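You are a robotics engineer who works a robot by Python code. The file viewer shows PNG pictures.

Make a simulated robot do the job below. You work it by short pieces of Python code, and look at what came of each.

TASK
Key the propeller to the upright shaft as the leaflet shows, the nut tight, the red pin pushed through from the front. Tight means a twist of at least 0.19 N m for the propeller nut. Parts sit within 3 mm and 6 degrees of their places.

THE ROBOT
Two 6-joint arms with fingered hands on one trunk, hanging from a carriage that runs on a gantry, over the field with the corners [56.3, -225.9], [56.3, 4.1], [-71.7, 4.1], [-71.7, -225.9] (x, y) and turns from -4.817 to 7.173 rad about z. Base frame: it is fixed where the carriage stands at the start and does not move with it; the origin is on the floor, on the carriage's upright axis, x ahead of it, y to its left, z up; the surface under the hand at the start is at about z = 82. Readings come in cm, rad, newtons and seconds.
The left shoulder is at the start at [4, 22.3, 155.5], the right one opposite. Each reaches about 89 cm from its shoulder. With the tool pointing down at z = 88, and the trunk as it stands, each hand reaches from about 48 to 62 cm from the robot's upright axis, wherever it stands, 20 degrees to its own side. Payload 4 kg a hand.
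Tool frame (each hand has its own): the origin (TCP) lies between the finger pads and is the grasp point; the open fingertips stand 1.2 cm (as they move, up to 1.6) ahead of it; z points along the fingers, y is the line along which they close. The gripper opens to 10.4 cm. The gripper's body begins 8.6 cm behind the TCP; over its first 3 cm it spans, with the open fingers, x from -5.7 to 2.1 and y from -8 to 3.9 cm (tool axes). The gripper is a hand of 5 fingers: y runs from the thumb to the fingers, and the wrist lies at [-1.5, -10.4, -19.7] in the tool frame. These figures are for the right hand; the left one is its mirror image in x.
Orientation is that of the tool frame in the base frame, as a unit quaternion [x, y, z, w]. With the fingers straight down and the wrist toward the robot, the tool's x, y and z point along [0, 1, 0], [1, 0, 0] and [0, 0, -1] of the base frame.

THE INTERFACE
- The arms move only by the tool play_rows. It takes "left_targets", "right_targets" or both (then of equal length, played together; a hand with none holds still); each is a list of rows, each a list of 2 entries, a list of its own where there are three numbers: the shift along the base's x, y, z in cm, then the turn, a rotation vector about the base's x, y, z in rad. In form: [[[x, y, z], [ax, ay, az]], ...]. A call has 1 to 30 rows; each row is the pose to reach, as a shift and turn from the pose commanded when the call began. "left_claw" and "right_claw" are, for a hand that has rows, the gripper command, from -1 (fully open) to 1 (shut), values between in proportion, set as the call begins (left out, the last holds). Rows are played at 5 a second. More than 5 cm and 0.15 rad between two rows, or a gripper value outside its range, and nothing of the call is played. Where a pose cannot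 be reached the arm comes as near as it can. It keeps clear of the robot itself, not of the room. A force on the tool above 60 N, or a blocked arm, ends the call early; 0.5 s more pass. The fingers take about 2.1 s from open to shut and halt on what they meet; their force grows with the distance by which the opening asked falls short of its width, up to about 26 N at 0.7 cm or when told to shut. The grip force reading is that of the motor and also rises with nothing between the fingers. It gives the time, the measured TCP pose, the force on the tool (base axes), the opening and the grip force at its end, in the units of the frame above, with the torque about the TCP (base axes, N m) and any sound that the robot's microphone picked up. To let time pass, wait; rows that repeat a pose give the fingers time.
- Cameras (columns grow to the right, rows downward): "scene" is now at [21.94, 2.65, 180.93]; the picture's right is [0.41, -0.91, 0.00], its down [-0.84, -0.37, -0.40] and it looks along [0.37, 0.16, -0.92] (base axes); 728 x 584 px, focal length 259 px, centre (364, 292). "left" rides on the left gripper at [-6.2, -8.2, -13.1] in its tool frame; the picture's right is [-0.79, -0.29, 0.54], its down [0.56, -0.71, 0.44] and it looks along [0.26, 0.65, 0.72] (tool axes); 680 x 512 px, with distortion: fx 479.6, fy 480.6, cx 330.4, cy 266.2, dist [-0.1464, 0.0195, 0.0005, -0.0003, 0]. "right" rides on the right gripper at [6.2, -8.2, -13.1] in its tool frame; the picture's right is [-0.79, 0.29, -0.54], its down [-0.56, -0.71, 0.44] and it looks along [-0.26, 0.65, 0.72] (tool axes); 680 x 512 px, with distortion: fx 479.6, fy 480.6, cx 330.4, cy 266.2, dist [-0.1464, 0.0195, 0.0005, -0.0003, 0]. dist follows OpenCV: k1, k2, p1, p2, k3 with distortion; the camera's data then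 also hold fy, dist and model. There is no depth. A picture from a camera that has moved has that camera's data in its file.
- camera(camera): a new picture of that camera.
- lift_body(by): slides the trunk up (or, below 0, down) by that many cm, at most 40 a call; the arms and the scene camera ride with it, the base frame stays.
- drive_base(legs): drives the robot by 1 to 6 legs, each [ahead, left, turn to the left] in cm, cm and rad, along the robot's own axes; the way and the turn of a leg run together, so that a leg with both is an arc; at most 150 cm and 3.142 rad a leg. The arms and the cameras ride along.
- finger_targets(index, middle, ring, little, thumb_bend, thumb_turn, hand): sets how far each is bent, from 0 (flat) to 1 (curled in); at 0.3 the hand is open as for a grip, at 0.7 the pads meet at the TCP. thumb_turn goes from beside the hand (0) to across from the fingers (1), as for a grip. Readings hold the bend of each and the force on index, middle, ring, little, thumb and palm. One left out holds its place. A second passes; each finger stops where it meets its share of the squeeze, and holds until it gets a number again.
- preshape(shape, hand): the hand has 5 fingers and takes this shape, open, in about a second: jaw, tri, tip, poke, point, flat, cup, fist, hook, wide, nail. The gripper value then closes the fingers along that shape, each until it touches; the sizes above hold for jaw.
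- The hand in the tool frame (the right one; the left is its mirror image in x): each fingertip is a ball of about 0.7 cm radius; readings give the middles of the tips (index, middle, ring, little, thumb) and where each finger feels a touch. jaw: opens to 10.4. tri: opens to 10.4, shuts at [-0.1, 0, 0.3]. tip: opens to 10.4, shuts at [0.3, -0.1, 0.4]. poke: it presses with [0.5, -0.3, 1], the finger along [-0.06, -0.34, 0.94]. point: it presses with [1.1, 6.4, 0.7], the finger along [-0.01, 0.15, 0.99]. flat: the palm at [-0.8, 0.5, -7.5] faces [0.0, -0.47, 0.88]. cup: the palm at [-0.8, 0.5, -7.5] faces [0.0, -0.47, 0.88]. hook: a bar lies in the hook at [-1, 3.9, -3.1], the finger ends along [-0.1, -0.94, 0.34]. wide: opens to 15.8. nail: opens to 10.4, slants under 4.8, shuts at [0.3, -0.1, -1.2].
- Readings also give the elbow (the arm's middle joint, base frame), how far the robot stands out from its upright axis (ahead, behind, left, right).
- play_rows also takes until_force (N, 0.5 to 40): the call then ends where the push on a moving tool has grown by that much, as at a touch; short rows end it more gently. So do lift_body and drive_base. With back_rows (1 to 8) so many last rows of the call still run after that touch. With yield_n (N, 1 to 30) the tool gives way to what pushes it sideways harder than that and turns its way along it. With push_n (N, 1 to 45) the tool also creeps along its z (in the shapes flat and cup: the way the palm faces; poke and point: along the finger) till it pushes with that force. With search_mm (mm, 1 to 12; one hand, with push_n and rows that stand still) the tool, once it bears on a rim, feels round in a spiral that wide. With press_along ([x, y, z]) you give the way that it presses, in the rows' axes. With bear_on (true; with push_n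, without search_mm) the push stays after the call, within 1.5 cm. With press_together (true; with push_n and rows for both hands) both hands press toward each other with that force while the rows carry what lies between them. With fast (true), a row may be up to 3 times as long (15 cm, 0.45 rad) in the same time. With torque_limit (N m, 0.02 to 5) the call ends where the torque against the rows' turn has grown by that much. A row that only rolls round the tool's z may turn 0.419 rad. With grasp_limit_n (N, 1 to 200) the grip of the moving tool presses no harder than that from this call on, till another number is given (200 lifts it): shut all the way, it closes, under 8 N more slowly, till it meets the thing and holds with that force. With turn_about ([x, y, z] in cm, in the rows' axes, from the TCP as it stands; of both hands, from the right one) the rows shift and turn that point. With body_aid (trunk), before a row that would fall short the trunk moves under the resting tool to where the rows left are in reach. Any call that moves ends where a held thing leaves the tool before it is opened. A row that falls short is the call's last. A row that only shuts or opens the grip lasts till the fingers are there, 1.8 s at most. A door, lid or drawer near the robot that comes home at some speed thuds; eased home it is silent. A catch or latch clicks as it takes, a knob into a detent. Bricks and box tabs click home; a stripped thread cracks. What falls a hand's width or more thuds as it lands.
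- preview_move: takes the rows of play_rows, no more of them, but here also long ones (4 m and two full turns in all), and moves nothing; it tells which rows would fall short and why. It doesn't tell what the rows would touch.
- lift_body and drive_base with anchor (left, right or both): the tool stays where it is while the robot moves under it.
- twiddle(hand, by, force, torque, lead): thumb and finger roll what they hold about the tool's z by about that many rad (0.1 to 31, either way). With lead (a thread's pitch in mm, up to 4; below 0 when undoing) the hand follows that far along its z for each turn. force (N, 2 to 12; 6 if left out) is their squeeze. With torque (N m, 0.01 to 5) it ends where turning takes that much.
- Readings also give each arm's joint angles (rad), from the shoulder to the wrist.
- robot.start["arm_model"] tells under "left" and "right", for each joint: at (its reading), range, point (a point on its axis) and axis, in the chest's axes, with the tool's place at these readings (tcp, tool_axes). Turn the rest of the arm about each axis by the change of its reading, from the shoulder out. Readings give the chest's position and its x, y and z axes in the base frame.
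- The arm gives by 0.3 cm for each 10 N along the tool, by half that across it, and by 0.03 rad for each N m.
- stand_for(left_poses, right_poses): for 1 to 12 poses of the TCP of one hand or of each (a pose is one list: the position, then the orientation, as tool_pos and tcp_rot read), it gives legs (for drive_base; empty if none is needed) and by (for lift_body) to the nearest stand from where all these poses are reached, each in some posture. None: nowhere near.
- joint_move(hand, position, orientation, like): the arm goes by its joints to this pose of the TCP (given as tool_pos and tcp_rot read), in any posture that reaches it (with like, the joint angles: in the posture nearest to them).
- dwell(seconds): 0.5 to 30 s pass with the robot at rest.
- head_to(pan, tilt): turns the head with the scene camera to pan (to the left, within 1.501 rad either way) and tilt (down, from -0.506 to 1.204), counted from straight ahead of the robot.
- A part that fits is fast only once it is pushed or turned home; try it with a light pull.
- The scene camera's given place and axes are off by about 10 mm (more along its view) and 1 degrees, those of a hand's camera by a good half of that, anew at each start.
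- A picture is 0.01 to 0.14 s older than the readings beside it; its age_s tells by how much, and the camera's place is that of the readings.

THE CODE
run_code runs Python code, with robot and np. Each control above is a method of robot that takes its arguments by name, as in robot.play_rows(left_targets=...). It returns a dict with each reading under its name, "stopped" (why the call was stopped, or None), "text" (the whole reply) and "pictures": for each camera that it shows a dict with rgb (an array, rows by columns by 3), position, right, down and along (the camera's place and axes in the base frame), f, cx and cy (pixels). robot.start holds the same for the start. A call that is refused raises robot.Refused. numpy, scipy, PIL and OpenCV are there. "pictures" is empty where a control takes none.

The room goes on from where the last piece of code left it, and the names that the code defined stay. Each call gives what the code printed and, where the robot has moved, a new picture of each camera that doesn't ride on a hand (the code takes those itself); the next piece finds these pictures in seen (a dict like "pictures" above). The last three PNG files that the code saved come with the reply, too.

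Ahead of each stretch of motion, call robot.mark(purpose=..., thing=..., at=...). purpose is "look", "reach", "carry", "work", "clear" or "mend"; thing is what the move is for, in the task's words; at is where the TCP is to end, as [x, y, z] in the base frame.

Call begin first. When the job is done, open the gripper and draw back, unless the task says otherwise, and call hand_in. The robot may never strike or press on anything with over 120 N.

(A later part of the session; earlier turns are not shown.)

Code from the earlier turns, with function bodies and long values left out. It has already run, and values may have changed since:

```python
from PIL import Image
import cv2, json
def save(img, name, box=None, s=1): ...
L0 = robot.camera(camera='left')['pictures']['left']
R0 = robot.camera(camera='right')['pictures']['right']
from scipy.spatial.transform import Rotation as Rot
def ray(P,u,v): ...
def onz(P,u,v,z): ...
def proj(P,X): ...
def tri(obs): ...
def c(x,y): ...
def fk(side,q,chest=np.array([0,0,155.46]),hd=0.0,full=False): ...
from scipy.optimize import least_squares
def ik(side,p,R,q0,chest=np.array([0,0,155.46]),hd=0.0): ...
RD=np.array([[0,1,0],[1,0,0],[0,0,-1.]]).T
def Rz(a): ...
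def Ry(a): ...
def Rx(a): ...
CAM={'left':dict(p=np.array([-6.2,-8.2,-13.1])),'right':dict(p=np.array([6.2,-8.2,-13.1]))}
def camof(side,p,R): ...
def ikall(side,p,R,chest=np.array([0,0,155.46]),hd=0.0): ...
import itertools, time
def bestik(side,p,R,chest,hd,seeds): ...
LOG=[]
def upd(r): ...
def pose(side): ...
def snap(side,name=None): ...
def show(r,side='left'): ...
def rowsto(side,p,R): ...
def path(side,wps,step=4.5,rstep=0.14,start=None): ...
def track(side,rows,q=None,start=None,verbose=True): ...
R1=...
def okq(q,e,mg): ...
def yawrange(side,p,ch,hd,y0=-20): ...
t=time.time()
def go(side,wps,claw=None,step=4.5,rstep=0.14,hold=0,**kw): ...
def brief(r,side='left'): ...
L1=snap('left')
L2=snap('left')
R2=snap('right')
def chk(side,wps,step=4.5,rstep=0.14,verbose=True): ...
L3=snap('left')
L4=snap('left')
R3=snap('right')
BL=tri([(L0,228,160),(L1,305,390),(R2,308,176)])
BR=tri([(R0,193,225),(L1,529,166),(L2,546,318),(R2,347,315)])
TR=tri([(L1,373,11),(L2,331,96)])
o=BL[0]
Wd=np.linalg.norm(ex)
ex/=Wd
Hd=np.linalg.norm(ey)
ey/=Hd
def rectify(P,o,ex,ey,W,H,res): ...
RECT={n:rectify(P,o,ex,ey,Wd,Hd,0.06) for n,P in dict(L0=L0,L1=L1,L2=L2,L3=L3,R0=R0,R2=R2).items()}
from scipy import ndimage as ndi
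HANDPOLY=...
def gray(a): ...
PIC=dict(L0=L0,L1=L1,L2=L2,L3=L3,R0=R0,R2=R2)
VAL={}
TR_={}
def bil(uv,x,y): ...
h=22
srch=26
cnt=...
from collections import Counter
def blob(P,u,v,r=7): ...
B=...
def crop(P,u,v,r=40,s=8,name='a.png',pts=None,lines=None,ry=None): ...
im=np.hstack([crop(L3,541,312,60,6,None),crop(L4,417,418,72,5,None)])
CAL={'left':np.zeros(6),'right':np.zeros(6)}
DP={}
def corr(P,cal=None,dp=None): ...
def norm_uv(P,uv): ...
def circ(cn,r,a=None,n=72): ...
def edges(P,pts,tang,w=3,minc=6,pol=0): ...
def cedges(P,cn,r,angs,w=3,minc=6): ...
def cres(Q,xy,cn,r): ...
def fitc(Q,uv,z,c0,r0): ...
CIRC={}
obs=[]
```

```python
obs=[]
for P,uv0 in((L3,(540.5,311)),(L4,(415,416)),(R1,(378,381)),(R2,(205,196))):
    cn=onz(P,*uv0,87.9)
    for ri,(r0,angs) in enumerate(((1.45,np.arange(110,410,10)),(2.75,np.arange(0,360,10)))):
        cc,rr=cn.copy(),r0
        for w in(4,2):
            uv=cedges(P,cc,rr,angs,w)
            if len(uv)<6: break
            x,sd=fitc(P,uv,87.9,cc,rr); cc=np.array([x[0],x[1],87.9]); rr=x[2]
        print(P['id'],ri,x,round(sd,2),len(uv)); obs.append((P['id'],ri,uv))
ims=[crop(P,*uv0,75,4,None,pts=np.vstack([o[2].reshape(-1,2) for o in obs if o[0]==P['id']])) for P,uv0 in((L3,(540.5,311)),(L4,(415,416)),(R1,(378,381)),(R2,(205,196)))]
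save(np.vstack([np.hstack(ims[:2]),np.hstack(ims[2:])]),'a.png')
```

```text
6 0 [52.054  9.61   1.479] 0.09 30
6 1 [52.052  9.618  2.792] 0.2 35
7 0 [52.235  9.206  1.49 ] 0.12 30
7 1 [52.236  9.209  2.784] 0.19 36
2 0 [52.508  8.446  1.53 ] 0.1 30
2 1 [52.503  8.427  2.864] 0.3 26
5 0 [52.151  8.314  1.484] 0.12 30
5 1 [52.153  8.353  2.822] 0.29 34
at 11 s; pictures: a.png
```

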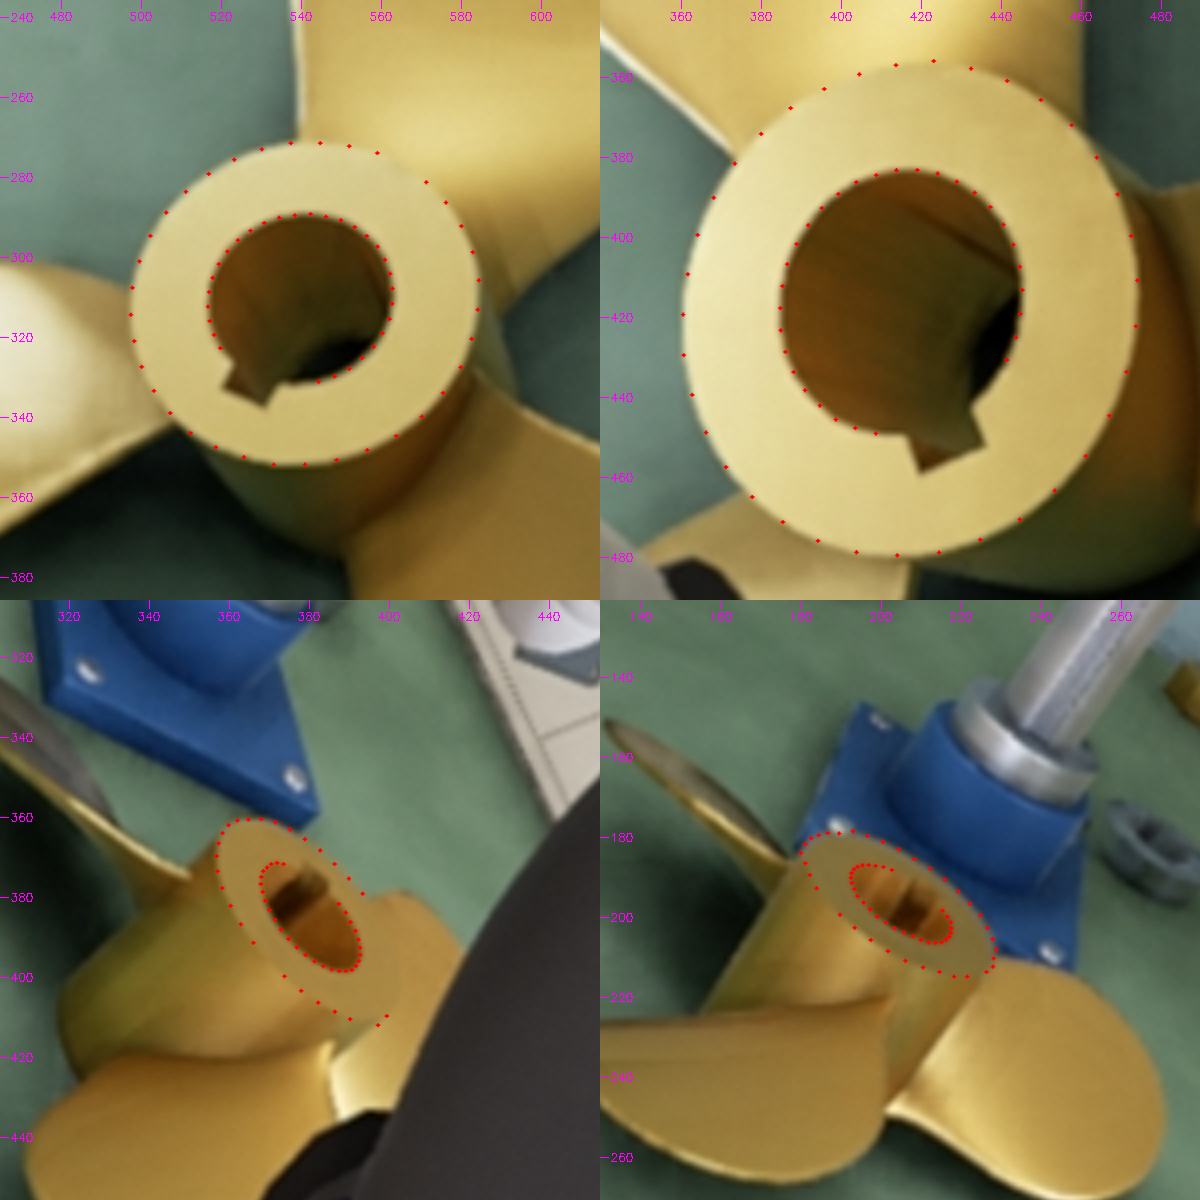

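```python
CIRC['hub']=dict(c=np.array([52.2,8.9,87.9]),r=[1.48,2.8],obs=obs)
PT={}
def BA(extra=None):
    ids=sorted({o[0] for t in TR_.values() for o in t}|{o[0] for c_ in CIRC.values() for o in c_['obs']})
    names=list(TR_); 
    for n in names:
        if n not in PT: PT[n]=tri([(corr(LOG[i]),u,v) for i,u,v,s in TR_[n]])[0]
    x0=np.r_[CAL['left'],CAL['right'],np.concatenate([DP.get(i,np.zeros(6)) for i in ids]),np.concatenate([PT[n] for n in names]),np.concatenate([np.r_[c_['c'],c_['r']] for c_ in CIRC.values()])]
    oP=12+6*len(ids); oC=oP+3*len(names)
    byp={i:[(k,u,v,s) for k,n in enumerate(names) for (j,u,v,s) in TR_[n] if j==i] for i in ids}; byp={i:np.array(v) for i,v in byp.items() if v}
    cxy={(n,k):norm_uv(LOG[o[0]],o[2]) for n,c_ in CIRC.items() for k,o in enumerate(c_['obs'])}
    def f(x):
        cal={'left':x[:6],'right':x[6:12]}
        Q={i:corr(LOG[i],cal[LOG[i]['side']],x[12+6*k:18+6*k]) for k,i in enumerate(ids)}
        X=x[oP:oC].reshape(-1,3); out=[x[:12]/np.tile([.35]*3+[.006]*3,2), x[12:oP]/np.tile([.04]*3+[.0012]*3,len(ids))]
        rob=lambda e: np.sign(e)*np.sqrt(2*4*(np.sqrt(1+e*e/4)-1))
        for i,a in byp.items(): out.append(rob(((proj(Q[i],X[a[:,0].astype(int)])-a[:,1:3])/a[:,3:]).ravel()))
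        o_=oC
        for n,c_ in CIRC.items():
            for k,(i,ri,uv) in enumerate(c_['obs']): out.append(rob(cres(Q[i],cxy[n,k],x[o_:o_+3],x[o_+3+ri])/0.6))
            o_+=3+len(c_['r'])
        if extra: out.append(extra(cal,Q,dict(zip(names,X))))
        return np.concatenate(out)
    s=least_squares(f,x0,x_scale='jac',max_nfev=15); x=s.x
    sd=np.sqrt(np.diag(np.linalg.pinv(s.jac.T@s.jac)))
    CAL['left'],CAL['right']=x[:6],x[6:12]
    for k,i in enumerate(ids): DP[i]=x[12+6*k:18+6*k]
    for k,n in enumerate(names): PT[n]=x[oP+3*k:oP+3*k+3]
    print('rms',np.sqrt(np.mean(s.fun**2)))
    for sdn,sl in(('left',slice(0,6)),('right',slice(6,12))): print(sdn,x[sl][:3],np.degrees(x[sl][3:]),'sd',sd[sl][:3],np.degrees(sd[sl][3:]))
    o_=oC
    for n,c_ in CIRC.items():
        c_['c']=x[o_:o_+3]; c_['r']=list(x[o_+3:o_+3+len(c_['r'])]); print(n,c_['c'],np.array(c_['r']),'sd',sd[o_:o_+3]); o_+=3+len(c_['r'])
    for k,n in enumerate(names):
        if not n.startswith('leaf'): print(n,PT[n],sd[oP+3*k:oP+3*k+3])
    print({i:(DP[i][:3].round(2).tolist(),np.degrees(DP[i][3:]).round(2).tolist()) for i in ids})
t=time.time(); BA(); print(time.time()-t)
def tipsw(P,side=None):
    p,R=P['pose']; return p+P['tips']@R.T
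def ballring(Q,cn,r=0.7):
    d=cn-Q['position']; d/=np.linalg.norm(d); a=np.cross(d,[0,0,1.]); a/=np.linalg.norm(a); b=np.cross(d,a); t=np.linspace(0,2*np.pi,40)
    return proj(Q,cn+r*(np.cos(t)[:,None]*a+np.sin(t)[:,None]*b))
tw=tipsw(L4)
save(np.hstack([crop(L4,290,255,50,7,None,lines=[ballring(corr(L4),x) for x in tw[:2]]),crop(R3,225,160,50,7,None,lines=[ballring(corr(R3,dp=DP[R2['id']]),x) for x in tw])]),'a.png')
```

```text
rms 0.41115099111055353
left [ 0.041 -0.434 -0.413] [-0.365 -0.096 -0.394] sd [0.126 0.099 0.125] [0.124 0.139 0.093]
right [-0.293 -0.458  0.972] [0.283 0.045 0.219] sd [0.139 0.143 0.151] [0.16  0.124 0.123]
hub [51.971  9.289 88.059] [1.502 2.819] sd [0.052 0.062 0.157]
boltFL [50.638 32.241 83.475] [0.091 0.059 0.179]
boltFR [50.825 22.131 83.217] [0.075 0.062 0.167]
boltBL [58.676 32.223 83.464] [0.338 0.083 0.356]
boltBR [58.906 22.197 83.188] [0.082 0.066 0.172]
kw_o1 [53.097 10.832 87.645] [0.158 0.211 0.592]
kw_o2 [52.292 11.117 87.7  ] [0.128 0.186 0.537]
kw_i1 [52.946 10.384 87.676] [0.143 0.204 0.544]
kw_i2 [52.155 10.678 87.7  ] [0.119 0.184 0.505]
{0: ([-0.01, -0.02, -0.03], [-0.01, 0.07, -0.07]), 1: ([-0.0, -0.01, 0.0], [-0.01, -0.0, -0.02]), 2: ([-0.01, 0.03, -0.01], [-0.01, 0.02, 0.02]), 3: ([-0.01, 0.0, 0.03], [-0.02, -0.05, 0.01]), 4: ([-0.01, 0.01, -0.02], [0.0, 0.04, 0.02]), 5: ([-0.0, -0.01, 0.0], [0.02, -0.01, 0.0]), 6: ([0.04, -0.02, 0.03], [-0.04, -0.06, 0.05]), 7: ([-0.01, 0.02, -0.01], [0.03, 0.01, 0.0])}
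8.807297706604004
at 11 s; pictures: a.png
```

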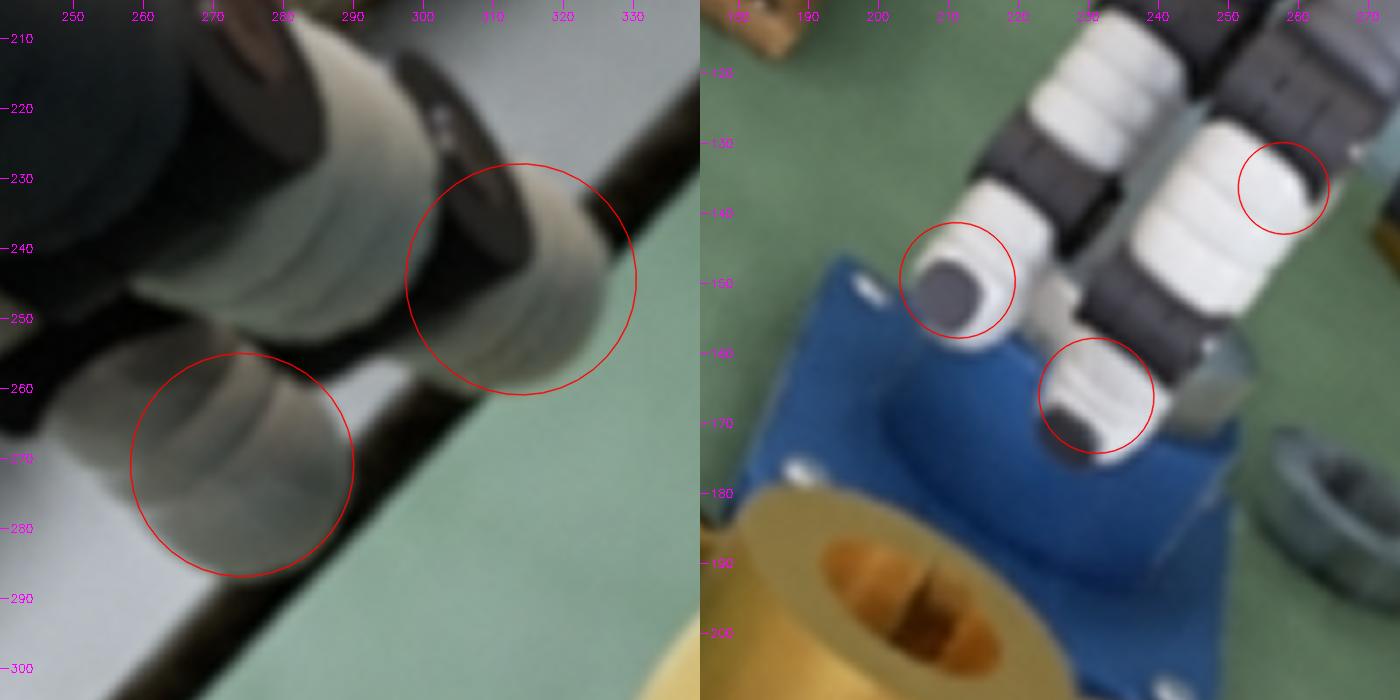

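```python
hub=CIRC['hub']['c'].copy()
def pol(X,cn=None):
    cn=hub if cn is None else cn
    d=X-cn; return np.array([np.hypot(d[0],d[1]),np.degrees(np.arctan2(d[1],d[0])),d[2]])
for k in(0,1):
    pts=[onz(corr(LOG[TR_[n][k][0]]),*TR_[n][k][1:3],hub[2]) for n in('kw_o1','kw_o2','kw_i1','kw_i2')]
    print([pol(p).round(2) for p in pts], pol(np.mean(pts,0)), np.linalg.norm(pts[0]-pts[1]))
def oncyl(P,u,v,cn,r,far=False):
    o,d=ray(P,u,v); oo=(o-cn)[:2]; dd=d[:2]; a=dd@dd; b=oo@dd; cc=oo@oo-r*r; D=b*b-a*cc
    if D<0: return None
    return o+d*(-b+(1 if far else -1)*np.sqrt(D))/a
print(tri([(corr(R1),387,416.5),(corr(R2),202,220)]), pol(tri([(corr(R1),387,416.5),(corr(R2),202,220)])[0]))
for uv in[(202,220),(190,222),(175,224),(160,225)]: print('R2',uv,pol(oncyl(corr(R2),*uv,hub,2.9)))
for uv in[(387,416.5),(375,420),(360,421),(345,420),(333,420)]:
    X=oncyl(corr(R1),*uv,hub,2.9); print('R1',uv,None if X is None else pol(X))
ims=[]
for P in(L3,L4):
    im,_=rectify(corr(P),hub+[-7,7,-1.2],np.array([0,-1.,0]),np.array([1.,0,0]),14,14,0.02)
    for a in range(0,360,30):
        cv2.putText(im,str(a),(int(350-320*np.sin(np.radians(a)))-12,int(350-320*np.cos(np.radians(a)))),0,0.5,(255,0,0),1)
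        cv2.circle(im,(int(350-175*np.sin(np.radians(a))),int(350-175*np.cos(np.radians(a)))),2,(255,0,0),-1)
    ims.append(im)
save(np.hstack(ims),'a.png')
save(np.hstack([crop(R1,370,400,100,3,None),crop(R2,200,215,100,3,None)]),'b.png')
```

```text
[array([ 1.96, 59.47,  0.  ]), array([ 1.94, 83.06,  0.  ]), array([ 1.5 , 54.71,  0.  ]), array([ 1.5, 86.1,  0. ])] [ 1.675 70.863  0.   ] 0.7976695744838158
[array([ 1.98, 58.61,  0.  ]), array([ 1.98, 82.91,  0.  ]), array([ 1.53, 54.57,  0.  ]), array([ 1.53, 85.93,  0.  ])] [ 1.704 70.55   0.   ] 0.8328225712132958
(array([52.669,  6.33 , 87.207]), [array([-1.2,  1.2]), array([ 1.1, -1. ])]) [  3.04  -76.722  -0.852]
R2 (202, 220) [  2.9   -76.299  -1.084]
R2 (190, 222) [  2.9   -93.736  -1.908]
R2 (175, 224) [   2.9   -115.977   -3.104]
R2 (160, 225) [   2.9   -144.854   -4.596]
R1 (387, 416.5) [  2.9   -72.373  -0.834]
R1 (375, 420) [  2.9   -87.791  -1.642]
R1 (360, 421) [   2.9   -107.294   -2.548]
R1 (345, 420) [   2.9   -126.631   -3.522]
R1 (333, 420) [   2.9   -140.791   -4.528]
at 11 s; pictures: a.png, b.png
```

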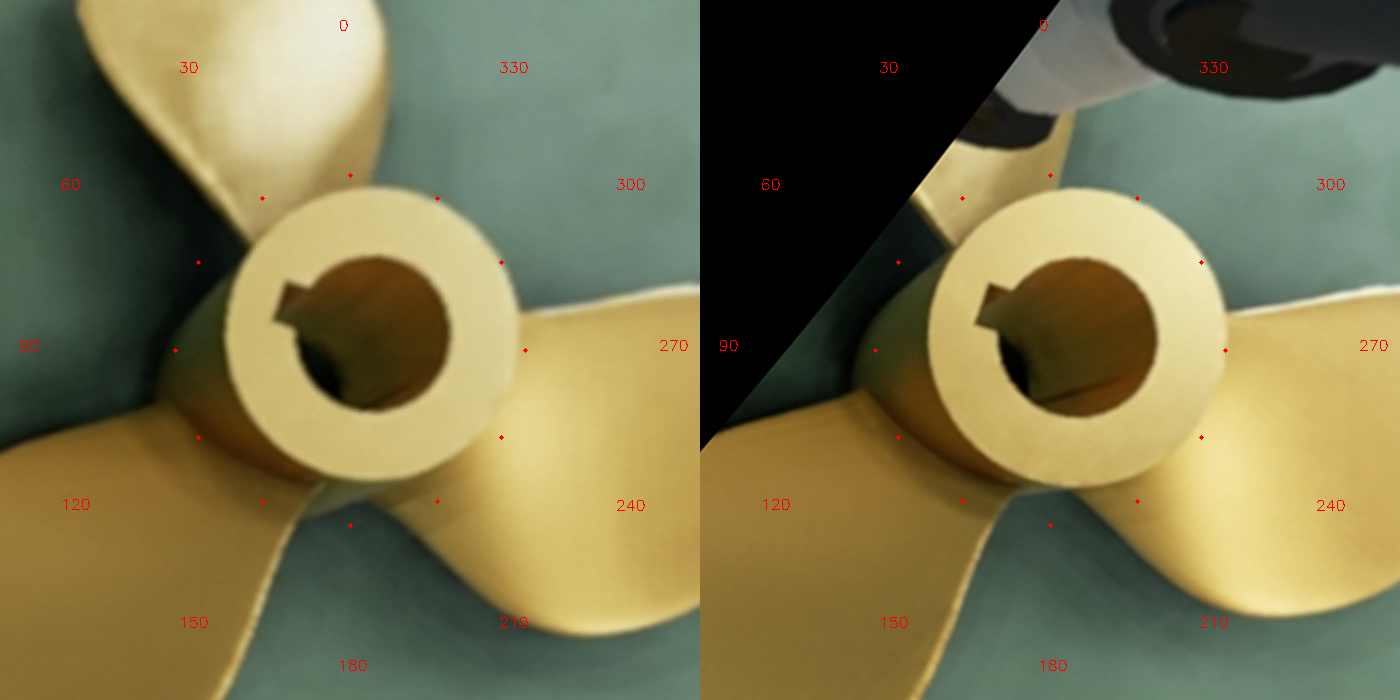

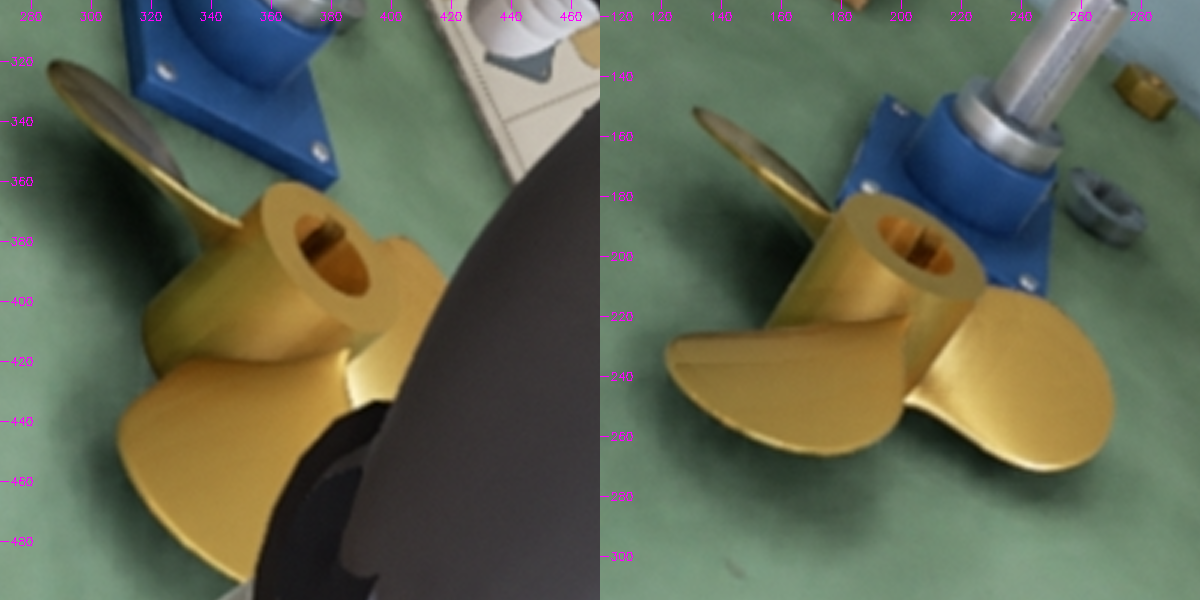

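```python
def cl(w): return float(np.clip(1-w/5.2,-1,1))
robot.mark(purpose='reach',thing='propeller',at=[hub[0],hub[1],87.7])
r=go('left',[((hub[0],hub[1],91),Rz(-121)@RD),((hub[0],hub[1],87.7),Rz(-121)@RD)],claw=cl(7.8),step=1.7,hold=1); brief(r); print(r['left_fingertips'])
L5=snap('left'); R4=snap('right')
print([pol(x).round(2) for x in tipsw(L5)])
```

```text
stopped: None | t 12.3 pos [51.95  9.19 87.64] ypr [-121.    -0.4    0.1] F [0.1, -0.4, 0.6] T [0.04, -0.01, 0.0] w 7.9 g 0.1 ff [0.0, 0.0, 0.0, 0.1, 0.0, 0.0] q [0.12, 0.115, 0.0, 1.162, 0.651, -1.67, -2.213]
    left joints allow a turn about the tool's z of : [0.873, -2.967]
[[-1.0, 4.59, 0.48], [1.0, 4.59, 0.43], [2.6, -0.79, -5.42], [4.2, -1.01, -6.12], [-0.05, -4.67, 0.3]]
[array([   4.79, -132.6 ,   -0.87]), array([   4.8 , -108.53,   -0.81]), array([  2.72, -15.28,   5.  ]), array([  4.33, -18.13,   5.7 ]), array([ 4.57, 59.24, -0.76])]
at 12 s; pictures: scene, left9.png, right10.png
```

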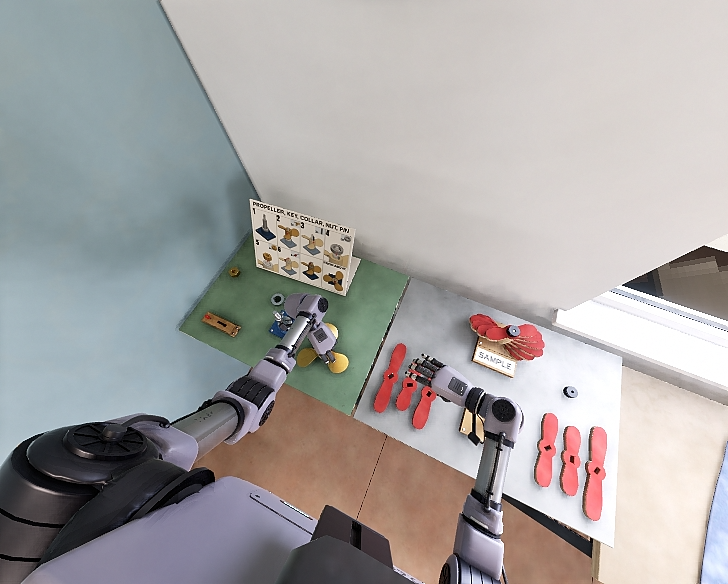

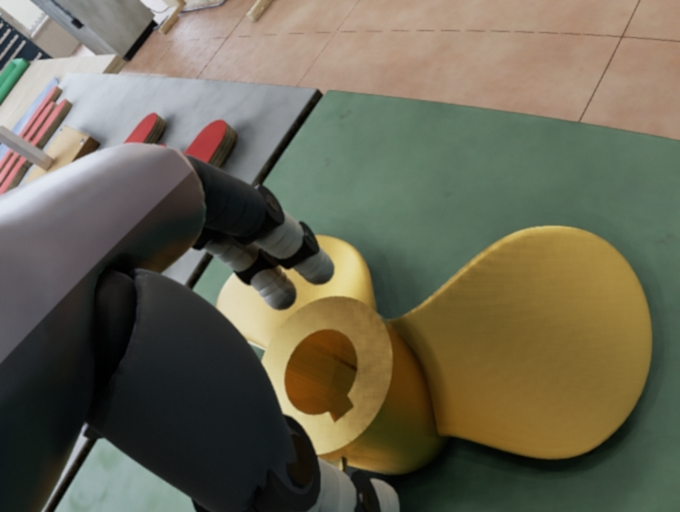

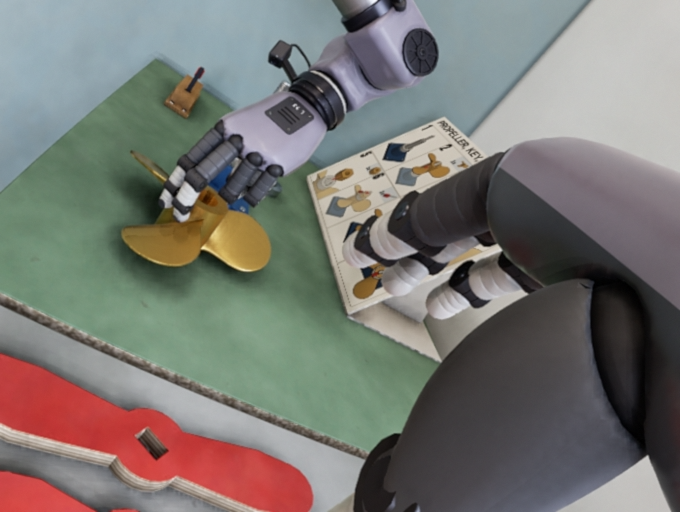

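```python
Q=corr(L5); new=[]
for ri,(r0,angs) in enumerate(((1.5,np.arange(100,410,10)),(2.82,np.arange(70,290,8)))):
    cc,rr=hub.copy(),r0
    for w in(7,2):
        uv=cedges(Q,cc,rr,angs,w); x,sd=fitc(Q,uv,hub[2],cc,rr); cc=np.array([x[0],x[1],hub[2]]); rr=x[2]
    print(ri,x,sd,len(uv)); new.append((L5['id'],ri,uv))
crop(L5,325,375,90,5,'a.png',pts=np.vstack([o[2] for o in new]))
CIRC['hub']['obs']+=new
for n in('kw_o1','kw_o2','kw_i1','kw_i2'): TR_.pop(n)
TR_['tabFR']=[(L4['id'],450,116,1.5),(L5['id'],329,91,1.5)]
BA(); hub=CIRC['hub']['c'].copy()
```

```text
0 [52.133  9.179  1.517] 0.10442513710663096 31
1 [52.145  9.181  2.819] 0.26822246149660706 26
rms 0.4323372872478255
left [ 0.06  -0.543 -0.443] [-0.373 -0.151 -0.355] sd [0.114 0.085 0.117] [0.117 0.119 0.087]
right [-0.262 -0.482  0.896] [0.273 0.09  0.242] sd [0.137 0.142 0.144] [0.156 0.121 0.121]
hub [51.98   9.225 88.142] [1.508 2.816] sd [0.043 0.056 0.152]
boltFL [50.667 32.187 83.562] [0.08  0.055 0.172]
boltFR [50.85  22.084 83.297] [0.066 0.059 0.162]
boltBL [58.692 32.17  83.56 ] [0.337 0.079 0.354]
boltBR [58.93  22.14  83.266] [0.072 0.062 0.166]
tabFR [35.83  -8.908 81.927] [0.319 0.635 0.539]
{0: ([-0.02, -0.02, -0.02], [-0.01, 0.06, -0.07]), 1: ([0.0, -0.02, 0.0], [-0.01, -0.0, -0.02]), 2: ([-0.01, 0.03, -0.0], [-0.01, 0.01, 0.02]), 3: ([-0.0, -0.0, 0.02], [-0.03, -0.04, -0.0]), 4: ([-0.01, 0.01, -0.02], [0.0, 0.05, 0.03]), 5: ([-0.01, -0.01, -0.0], [0.02, -0.01, 0.0]), 6: ([0.05, -0.02, 0.04], [-0.04, -0.08, 0.05]), 7: ([0.05, 0.0, -0.01], [0.01, -0.05, 0.02]), 9: ([-0.05, 0.03, -0.01], [0.02, 0.04, -0.02])}
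at 12 s; pictures: a.png
```

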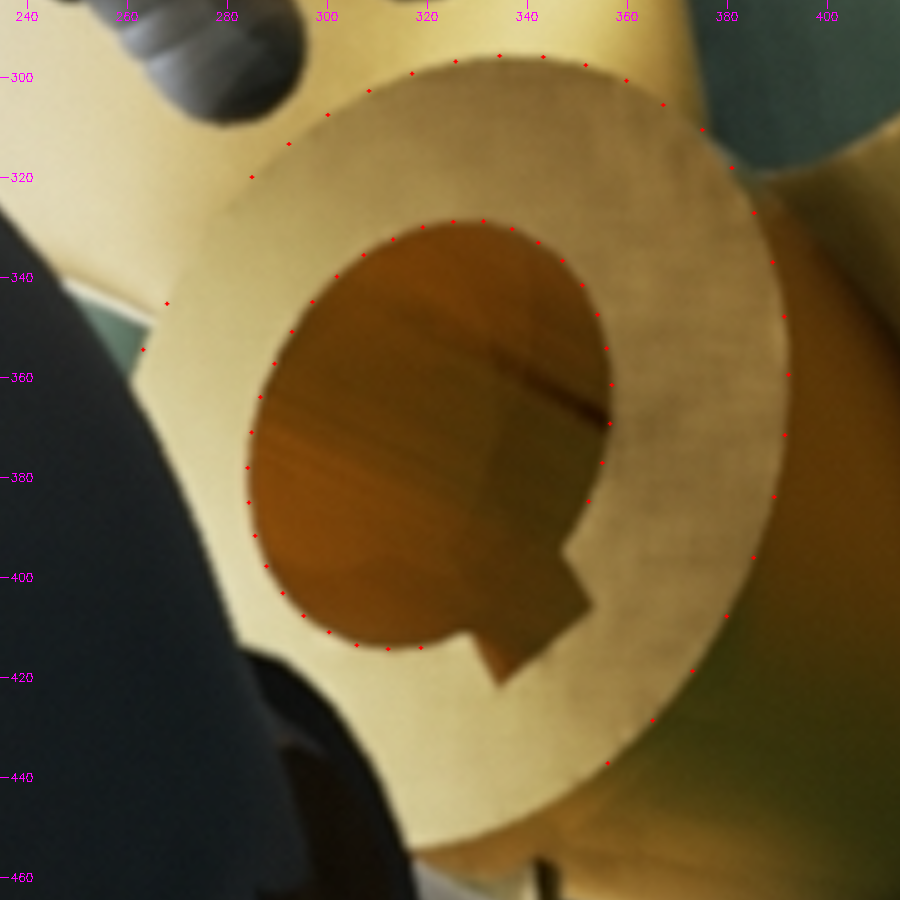

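```python
robot.mark(purpose='reach',thing='propeller',at=[hub[0],hub[1],87.35])
r=go('left',[((hub[0],hub[1]+0.03,87.35),Rz(-121)@RD)],claw=1.0,hold=4); brief(r); print(r['left_fingertips'])
L6=snap('left')
print([pol(x).round(2) for x in tipsw(L6)])
```

```text
stopped: None | t 13.9 pos [51.9   9.18 87.24] ypr [-121.    -0.2    0.1] F [-0.8, -0.3, 0.5] T [0.0, -0.02, -0.02] w 5.45 g 0.1 ff [0.0, 0.2, 0.1, 0.0, 0.1, 0.0] q [0.124, 0.113, 0.0, 1.147, 0.649, -1.66, -2.218]
    left joints allow a turn about the tool's z of : [0.873, -2.967]
[[-0.93, 3.3, 0.39], [0.98, 3.22, 0.45], [2.6, -0.79, -5.42], [4.28, -0.89, -6.22], [-0.01, -3.72, 0.25]]
[array([   3.52, -137.06,   -1.28]), array([   3.43, -105.16,   -1.34]), array([  2.65, -14.95,   4.52]), array([  4.31, -19.8 ,   5.32]), array([ 3.64, 59.92, -1.17])]
at 14 s; pictures: scene, left11.png
```

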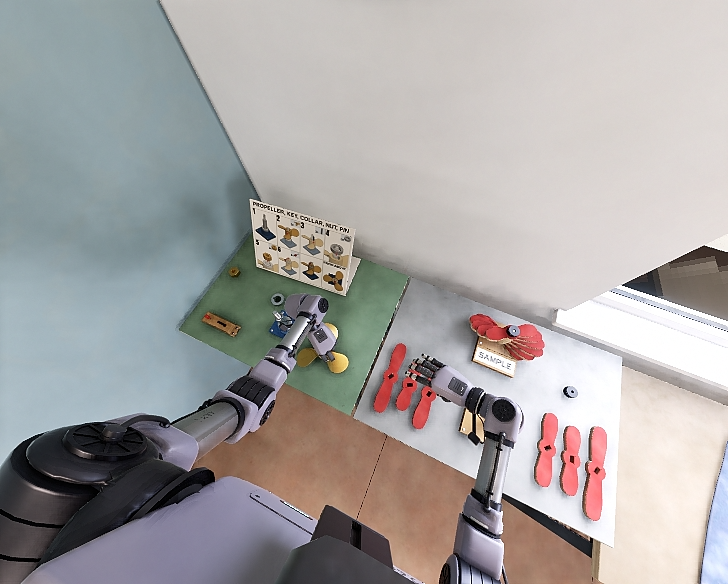

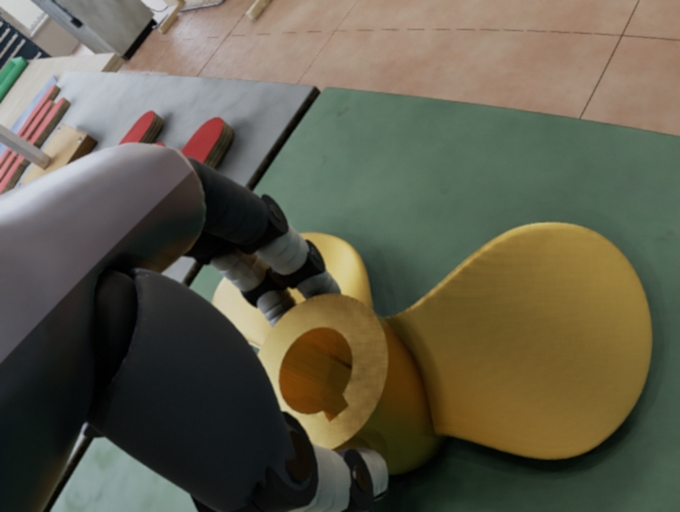

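```python
r=upd(robot.dwell(seconds=0.5)); brief(r); print(r['left_fingertips'], r['left_bend']); print(r['text'])
```

```text
stopped: None | t 14.5 pos [51.88  9.19 87.2 ] ypr [-121.    -0.2    0.1] F [-1.0, 0.0, -0.1] T [-0.03, 0.01, 0.0] w 4.8 g 26.3 ff [11.1, 10.3, 0.0, 0.1, 20.3, 0.0] q [0.124, 0.113, 0.0, 1.143, 0.649, -1.658, -2.22]
[[-0.76, 3.0, 0.42], [0.96, 3.02, 0.38], [2.57, -0.61, -5.84], [4.26, -0.9, -6.39], [0.0, -3.26, 0.32]] [0.52, 0.53, 0.97, 0.98, 0.51, 1.0]
time: 14.5
left_tool_pos: [51.88, 9.19, 87.2]
left_tcp_rot: [0.964, -0.267, 0.0, 0.002]
left_contact_force: [-1.0, 0.0, -0.1]
left_mean force: [-0.65, -0.87, -0.08]
left_ft_torque: [-0.03, 0.01, 0.0]
left_gripper_width: 4.8
left_grasp_force: 26.3
left_shape: tri
left_bend: [0.52, 0.53, 0.97, 0.98, 0.51, 1.0]
left_finger forces: [11.1, 10.3, 0.0, 0.1, 20.3, 0.0]
left_fingertips: [[-0.76, 3.0, 0.42], [0.96, 3.02, 0.38], [2.57, -0.61, -5.84], [4.26, -0.9, -6.39], [0.0, -3.26, 0.32]]
left_touch: [[-0.76, 2.64, 0.37], [0.94, 2.56, 0.48], -, -, [-0.01, -2.86, 0.36]]
left_joint angles: [0.124, 0.113, 0.0, 1.143, 0.649, -1.658, -2.22]
left_elbow: [31.39, 10.42, 121.57]
right_tool_pos: [53.97, -25.89, 101.05]
right_tcp_rot: [0.084, 0.973, 0.215, 0.019]
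right_contact_force: [-0.6, 0.1, 0.7]
right_mean force: [-0.51, 0.41, -0.45]
right_ft_torque: [0.04, 0.01, 0.03]
right_gripper_width: 10.37
right_grasp_force: 0.0
right_shape: jaw
right_bend: [0.3, 0.3, 0.3, 0.3, 0.3, 0.98]
right_finger forces: [0.1, 0.0, 0.0, 0.0, 0.0, 0.0]
right_fingertips: [[1.06, 5.79, 0.34], [-0.97, 5.89, 0.42], [-3.1, 6.06, 0.05], [-5.54, 5.55, -1.76], [-0.02, -5.89, 0.28]]
right_joint angles: [-0.175, 0.08, 0.0, 1.803, 1.145, -1.428, -1.431]
right_elbow: [21.05, -40.77, 121.19]
trunk travel left (down, up): [-72.8, 7.2]
robot x, y, heading: [19.54, -15.84, -0.001]
stands out: [44.3, 9.4, 38.5, 32.8]
chest position: [20.07, -15.94, 155.47]
chest axes: [[1.0, 0.0, -0.0001], [0.0, 1.0, 0.0], [0.0001, 0.0, 1.0]]
head pan, tilt: [0.421, 1.157]
at 15 s; pictures: scene
```

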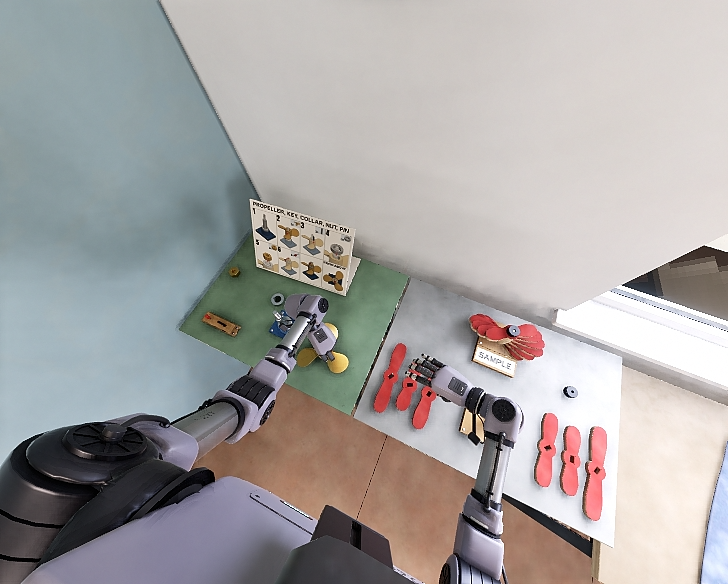

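```python
L7=snap('left','x.png')
def sil(Q,cn,r,zs):
    """silhouette lines of an upright cylinder"""
    d=(Q['position']-cn)[:2]; D=np.linalg.norm(d); a0=np.arctan2(d[1],d[0]); da=np.arccos(r/D)
    return [np.array([[cn[0]+r*np.cos(a),cn[1]+r*np.sin(a),z] for z in zs]) for a in(a0-da,a0+da)]
def silobs(Q,cn,r,zs,w=3,minc=4,sides=(0,1)):
    return [edges(Q,l,np.tile([0,0,1.],(len(l),1)),w,minc) if k in sides else np.zeros((0,2)) for k,l in enumerate(sil(Q,cn,r,zs))]
def silres(Q,uv,cn,r):
    if len(uv)==0: return np.zeros(0)
    xy=norm_uv(Q,uv); d=(Q['along']+xy[:,:1]*Q['right']+xy[:,1:]*Q['down'])[:,:2]; d/=np.linalg.norm(d,axis=1)[:,None]
    v=(np.array(cn)[:2]-Q['position'][:2]); return np.abs(d[:,0]*v[1]-d[:,1]*v[0])-r
top=tri([(corr(L1),488,187),(corr(R2),287,85)]); print(top)
sh=top[0].copy()
ob=[]
for P,segs in((L1,[(1.42,np.arange(89,94,.4)),(0.8,np.arange(96.5,99,.25))]),(R2,[(1.42,np.arange(89,94,.4)),(0.8,np.arange(95.5,99,.25))]),(L0,[(1.42,np.arange(89,91.5,.3))])):
    for k,(r0,zs) in enumerate(segs):
        for uv in silobs(corr(P),sh,r0,zs,4): ob.append((P,k,uv))
f=least_squares(lambda x:np.concatenate([silres(corr(P),uv,x[:2],x[2+k]) for P,k,uv in ob]),[sh[0],sh[1],1.42,.8],loss='soft_l1',f_scale=0.03); print(f.x,np.std(f.fun))
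print([(P['id'],k,round(float(np.median(silres(corr(P),uv,f.x[:2],f.x[2+k]))),3),len(uv)) for P,k,uv in ob if len(uv)])
sh[:2]=f.x[:2]
def shaftlines(Q):
    return [proj(Q,circ([sh[0],sh[1],z],r_)) for z,r_ in((sh[2],f.x[3]),(95.0,f.x[2]),(88.2,f.x[2]),(88.2,2.8))]
save(np.hstack([crop(L1,522,250,50,7,None,lines=shaftlines(corr(L1)),ry=75),crop(R2,255,125,50,7,None,lines=shaftlines(corr(R2)),ry=75)]),'a.png')
```

```text
(array([54.823, 27.049, 99.387]), [array([-0.2, -0.2]), array([-0.2,  0.1])])
[54.819 27.179  1.481  0.648] 0.17776344079871653
[(3, 0, -0.013, 13), (3, 0, 0.007, 13), (3, 1, 0.107, 10), (3, 1, 0.211, 10), (5, 0, 0.088, 12), (5, 0, -0.009, 11), (5, 1, -0.2, 14), (5, 1, -0.004, 14), (0, 0, 0.019, 9), (0, 0, -0.035, 6)]
at 15 s; pictures: x.png, a.png
```

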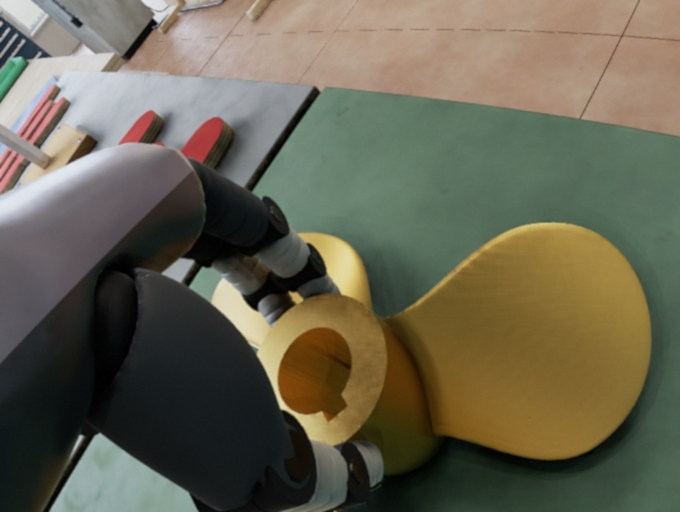

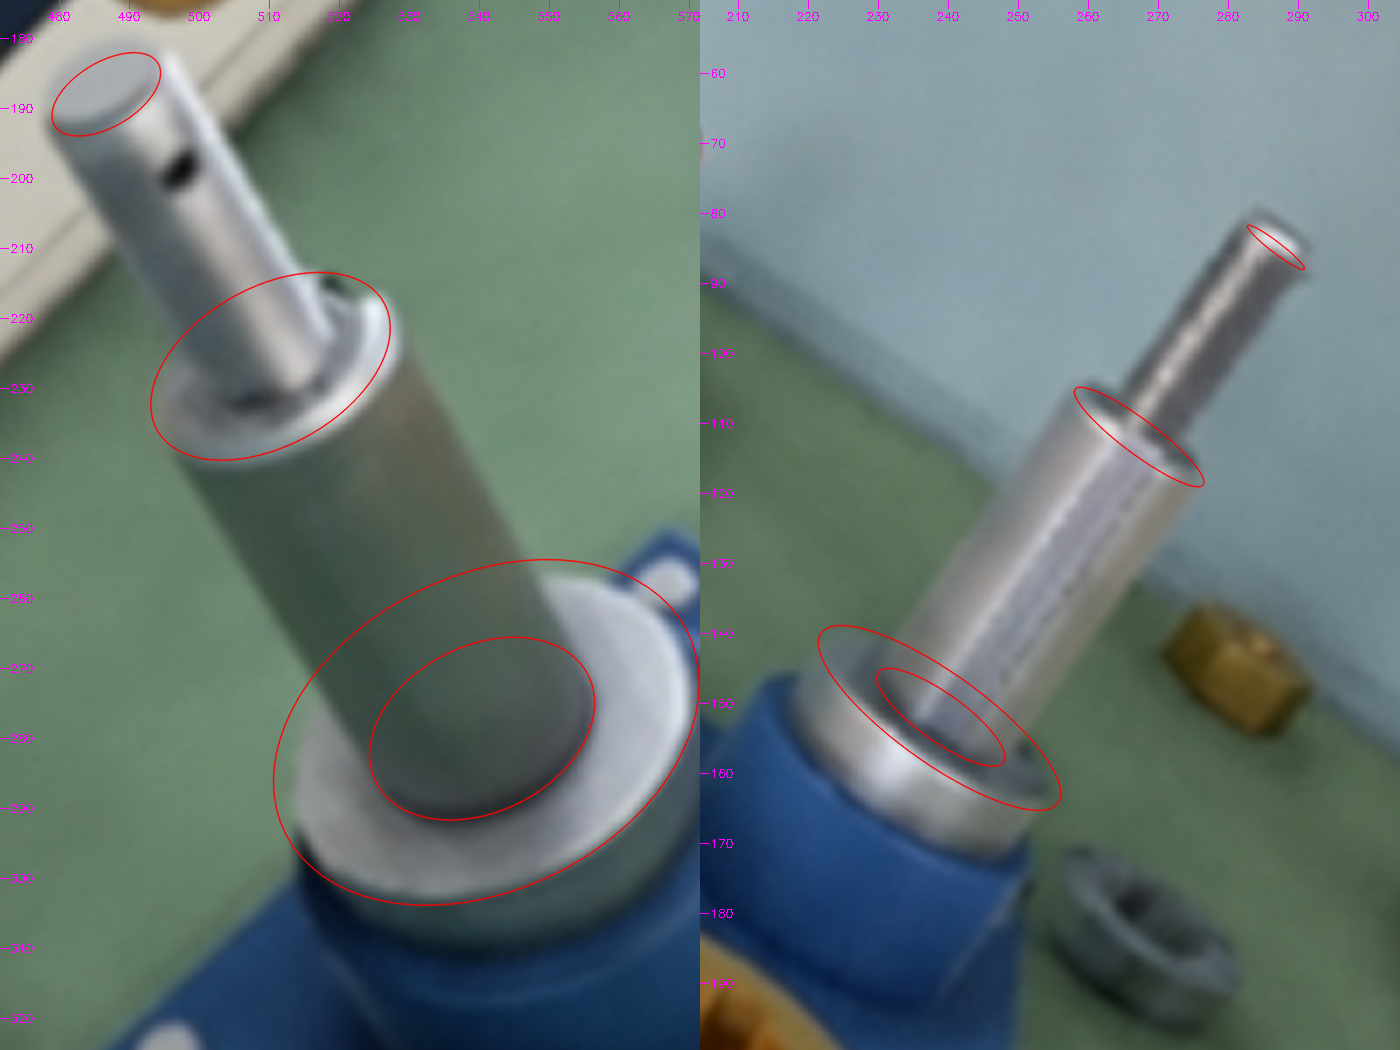

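```python
sh=np.array([54.8,27.15,99.45])
robot.mark(purpose='carry',thing='propeller',at=[54.8,27.15,106.5])
r=go('left',[((52,9.25,89.5),Rz(-121)@RD),((52,9.3,95),Rz(-112)@RD),((52.6,12,106.5),Rz(-60)@RD)],step=2.5,rstep=0.13); brief(r); print(r['left_fingertips'],r['left_touch'])
L8=snap('left'); R5=snap('right')
```

```text
stopped: None | t 17.2 pos [ 52.43  11.77 106.48] ypr [-60.    0.1  -0.2] F [-1.1, 0.2, -15.1] T [-0.02, 0.0, 0.0] w 4.17 g 25.7 ff [13.3, 11.9, 0.0, 0.0, 24.4, 0.0] q [-0.353, 0.527, 0.0, 2.159, 0.949, -1.265, -0.792]
    left joints allow a turn about the tool's z of : [0.873, -1.396]
[[-0.76, 3.0, 0.42], [0.96, 3.02, 0.38], [2.7, -0.5, -6.58], [4.32, -0.81, -7.15], [0.0, -3.26, 0.32]] [[-0.67, 2.66, 0.41], [0.85, 2.68, 0.37], None, None, [-0.06, -2.95, 0.15]]
at 17 s; pictures: scene, left13.png, right14.png
```

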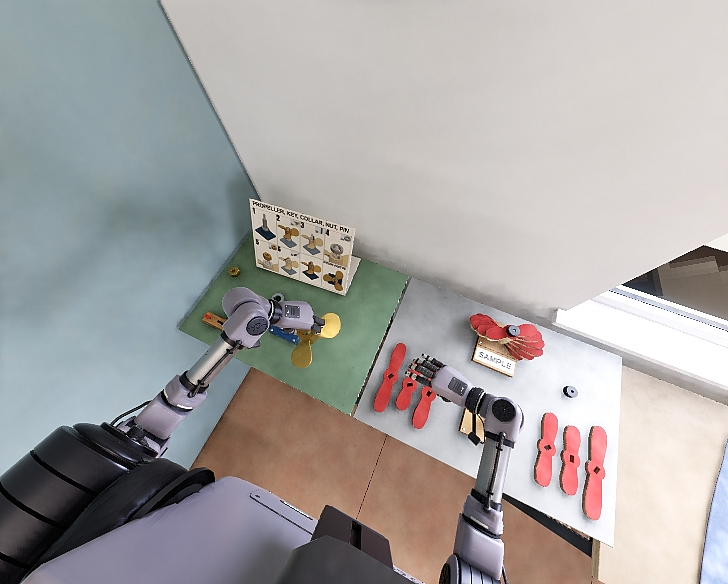

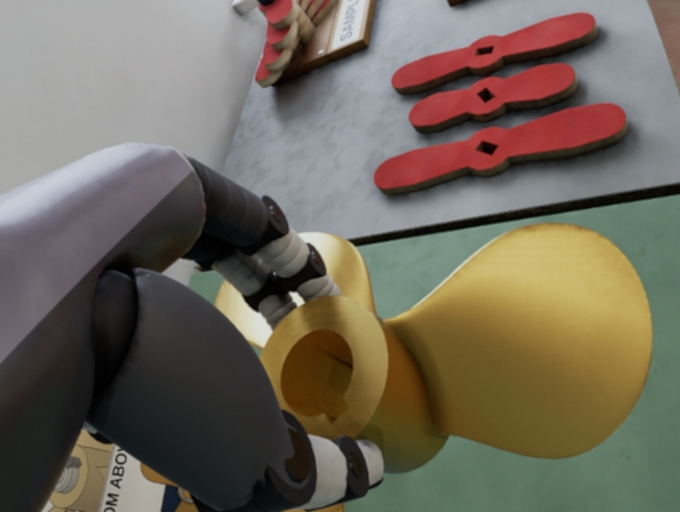

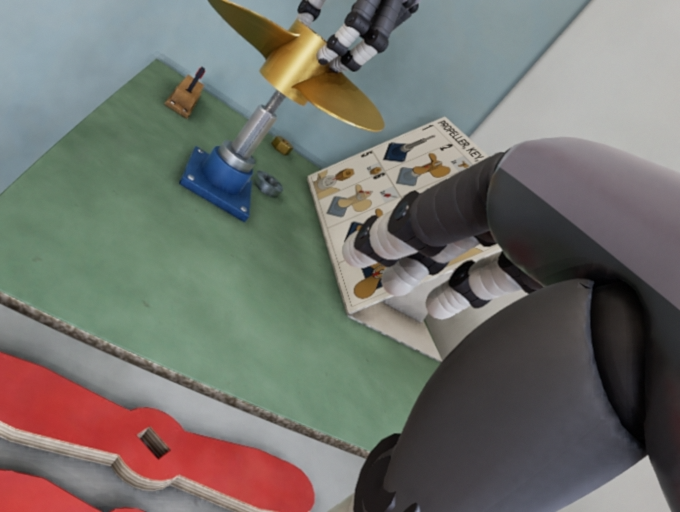

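```python
def toolcam(P):
    """camera in the tool frame, calibrated"""
    side=P['side']; C=CAM[side]
    Q=dict(P); Q['position']=C['p'].copy(); Q['right'],Q['down'],Q['along']=C['R'].T
    return corr(Q,dp=np.zeros(6))
# mean camera mount from all pictures
for s in('left','right'):
    Rs=[P['pose'][1].T@np.array([P['right'],P['down'],P['along']]).T for P in LOG if P['side']==s]
    ps=[P['pose'][1].T@(P['position']-P['pose'][0]) for P in LOG if P['side']==s]
    print(s,np.mean(ps,0),np.std(ps,0)); m=Rot.from_matrix(np.array(Rs)).mean(); print(m.as_matrix().T, np.degrees((Rot.from_matrix(np.array(Rs))*m.inv()).as_rotvec().std(0)))
    CAM[s]['R']=m.as_matrix(); CAM[s]['p']=np.mean(ps,0)
def hubfit(P,c0):
    Q=toolcam(P); cc=np.array(c0,float)
    for w in(6,2,2):
        u1=cedges(Q,cc,1.508,np.arange(-40,240,10),w,3); u2=cedges(Q,cc,2.816,np.arange(100,290,8),w,3)
        x1,x2=norm_uv(Q,u1),norm_uv(Q,u2)
        f=least_squares(lambda x:np.r_[cres(Q,x1,x,1.508),cres(Q,x2,x,2.816)],cc,loss='soft_l1',f_scale=0.3); cc=f.x
    return cc,np.std(f.fun),np.vstack([u1,u2])
ims=[]
for P in(L7,L8):
    cc,sd,uv=hubfit(P,(0,0,-0.85)); print(cc,sd); ims.append(crop(P,325,370,85,4,None,pts=uv))
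save(np.hstack(ims),'a.png')
```

```text
left [ -6.167  -8.294 -13.143] [0.103 0.063 0.056]
[[-0.789 -0.288  0.543]
 [ 0.558 -0.706  0.436]
 [ 0.257  0.647  0.718]] [0.043 0.075 0.087]
right [  6.069  -8.219 -13.065] [0.107 0.125 0.046]
[[-0.788  0.289 -0.543]
 [-0.559 -0.706  0.435]
 [-0.258  0.647  0.718]] [0.046 0.049 0.068]
[ 0.036 -0.112 -0.838] 0.39628984543863793
[ 0.085 -0.081 -0.623] 0.5536119333097774
at 17 s; pictures: a.png
```

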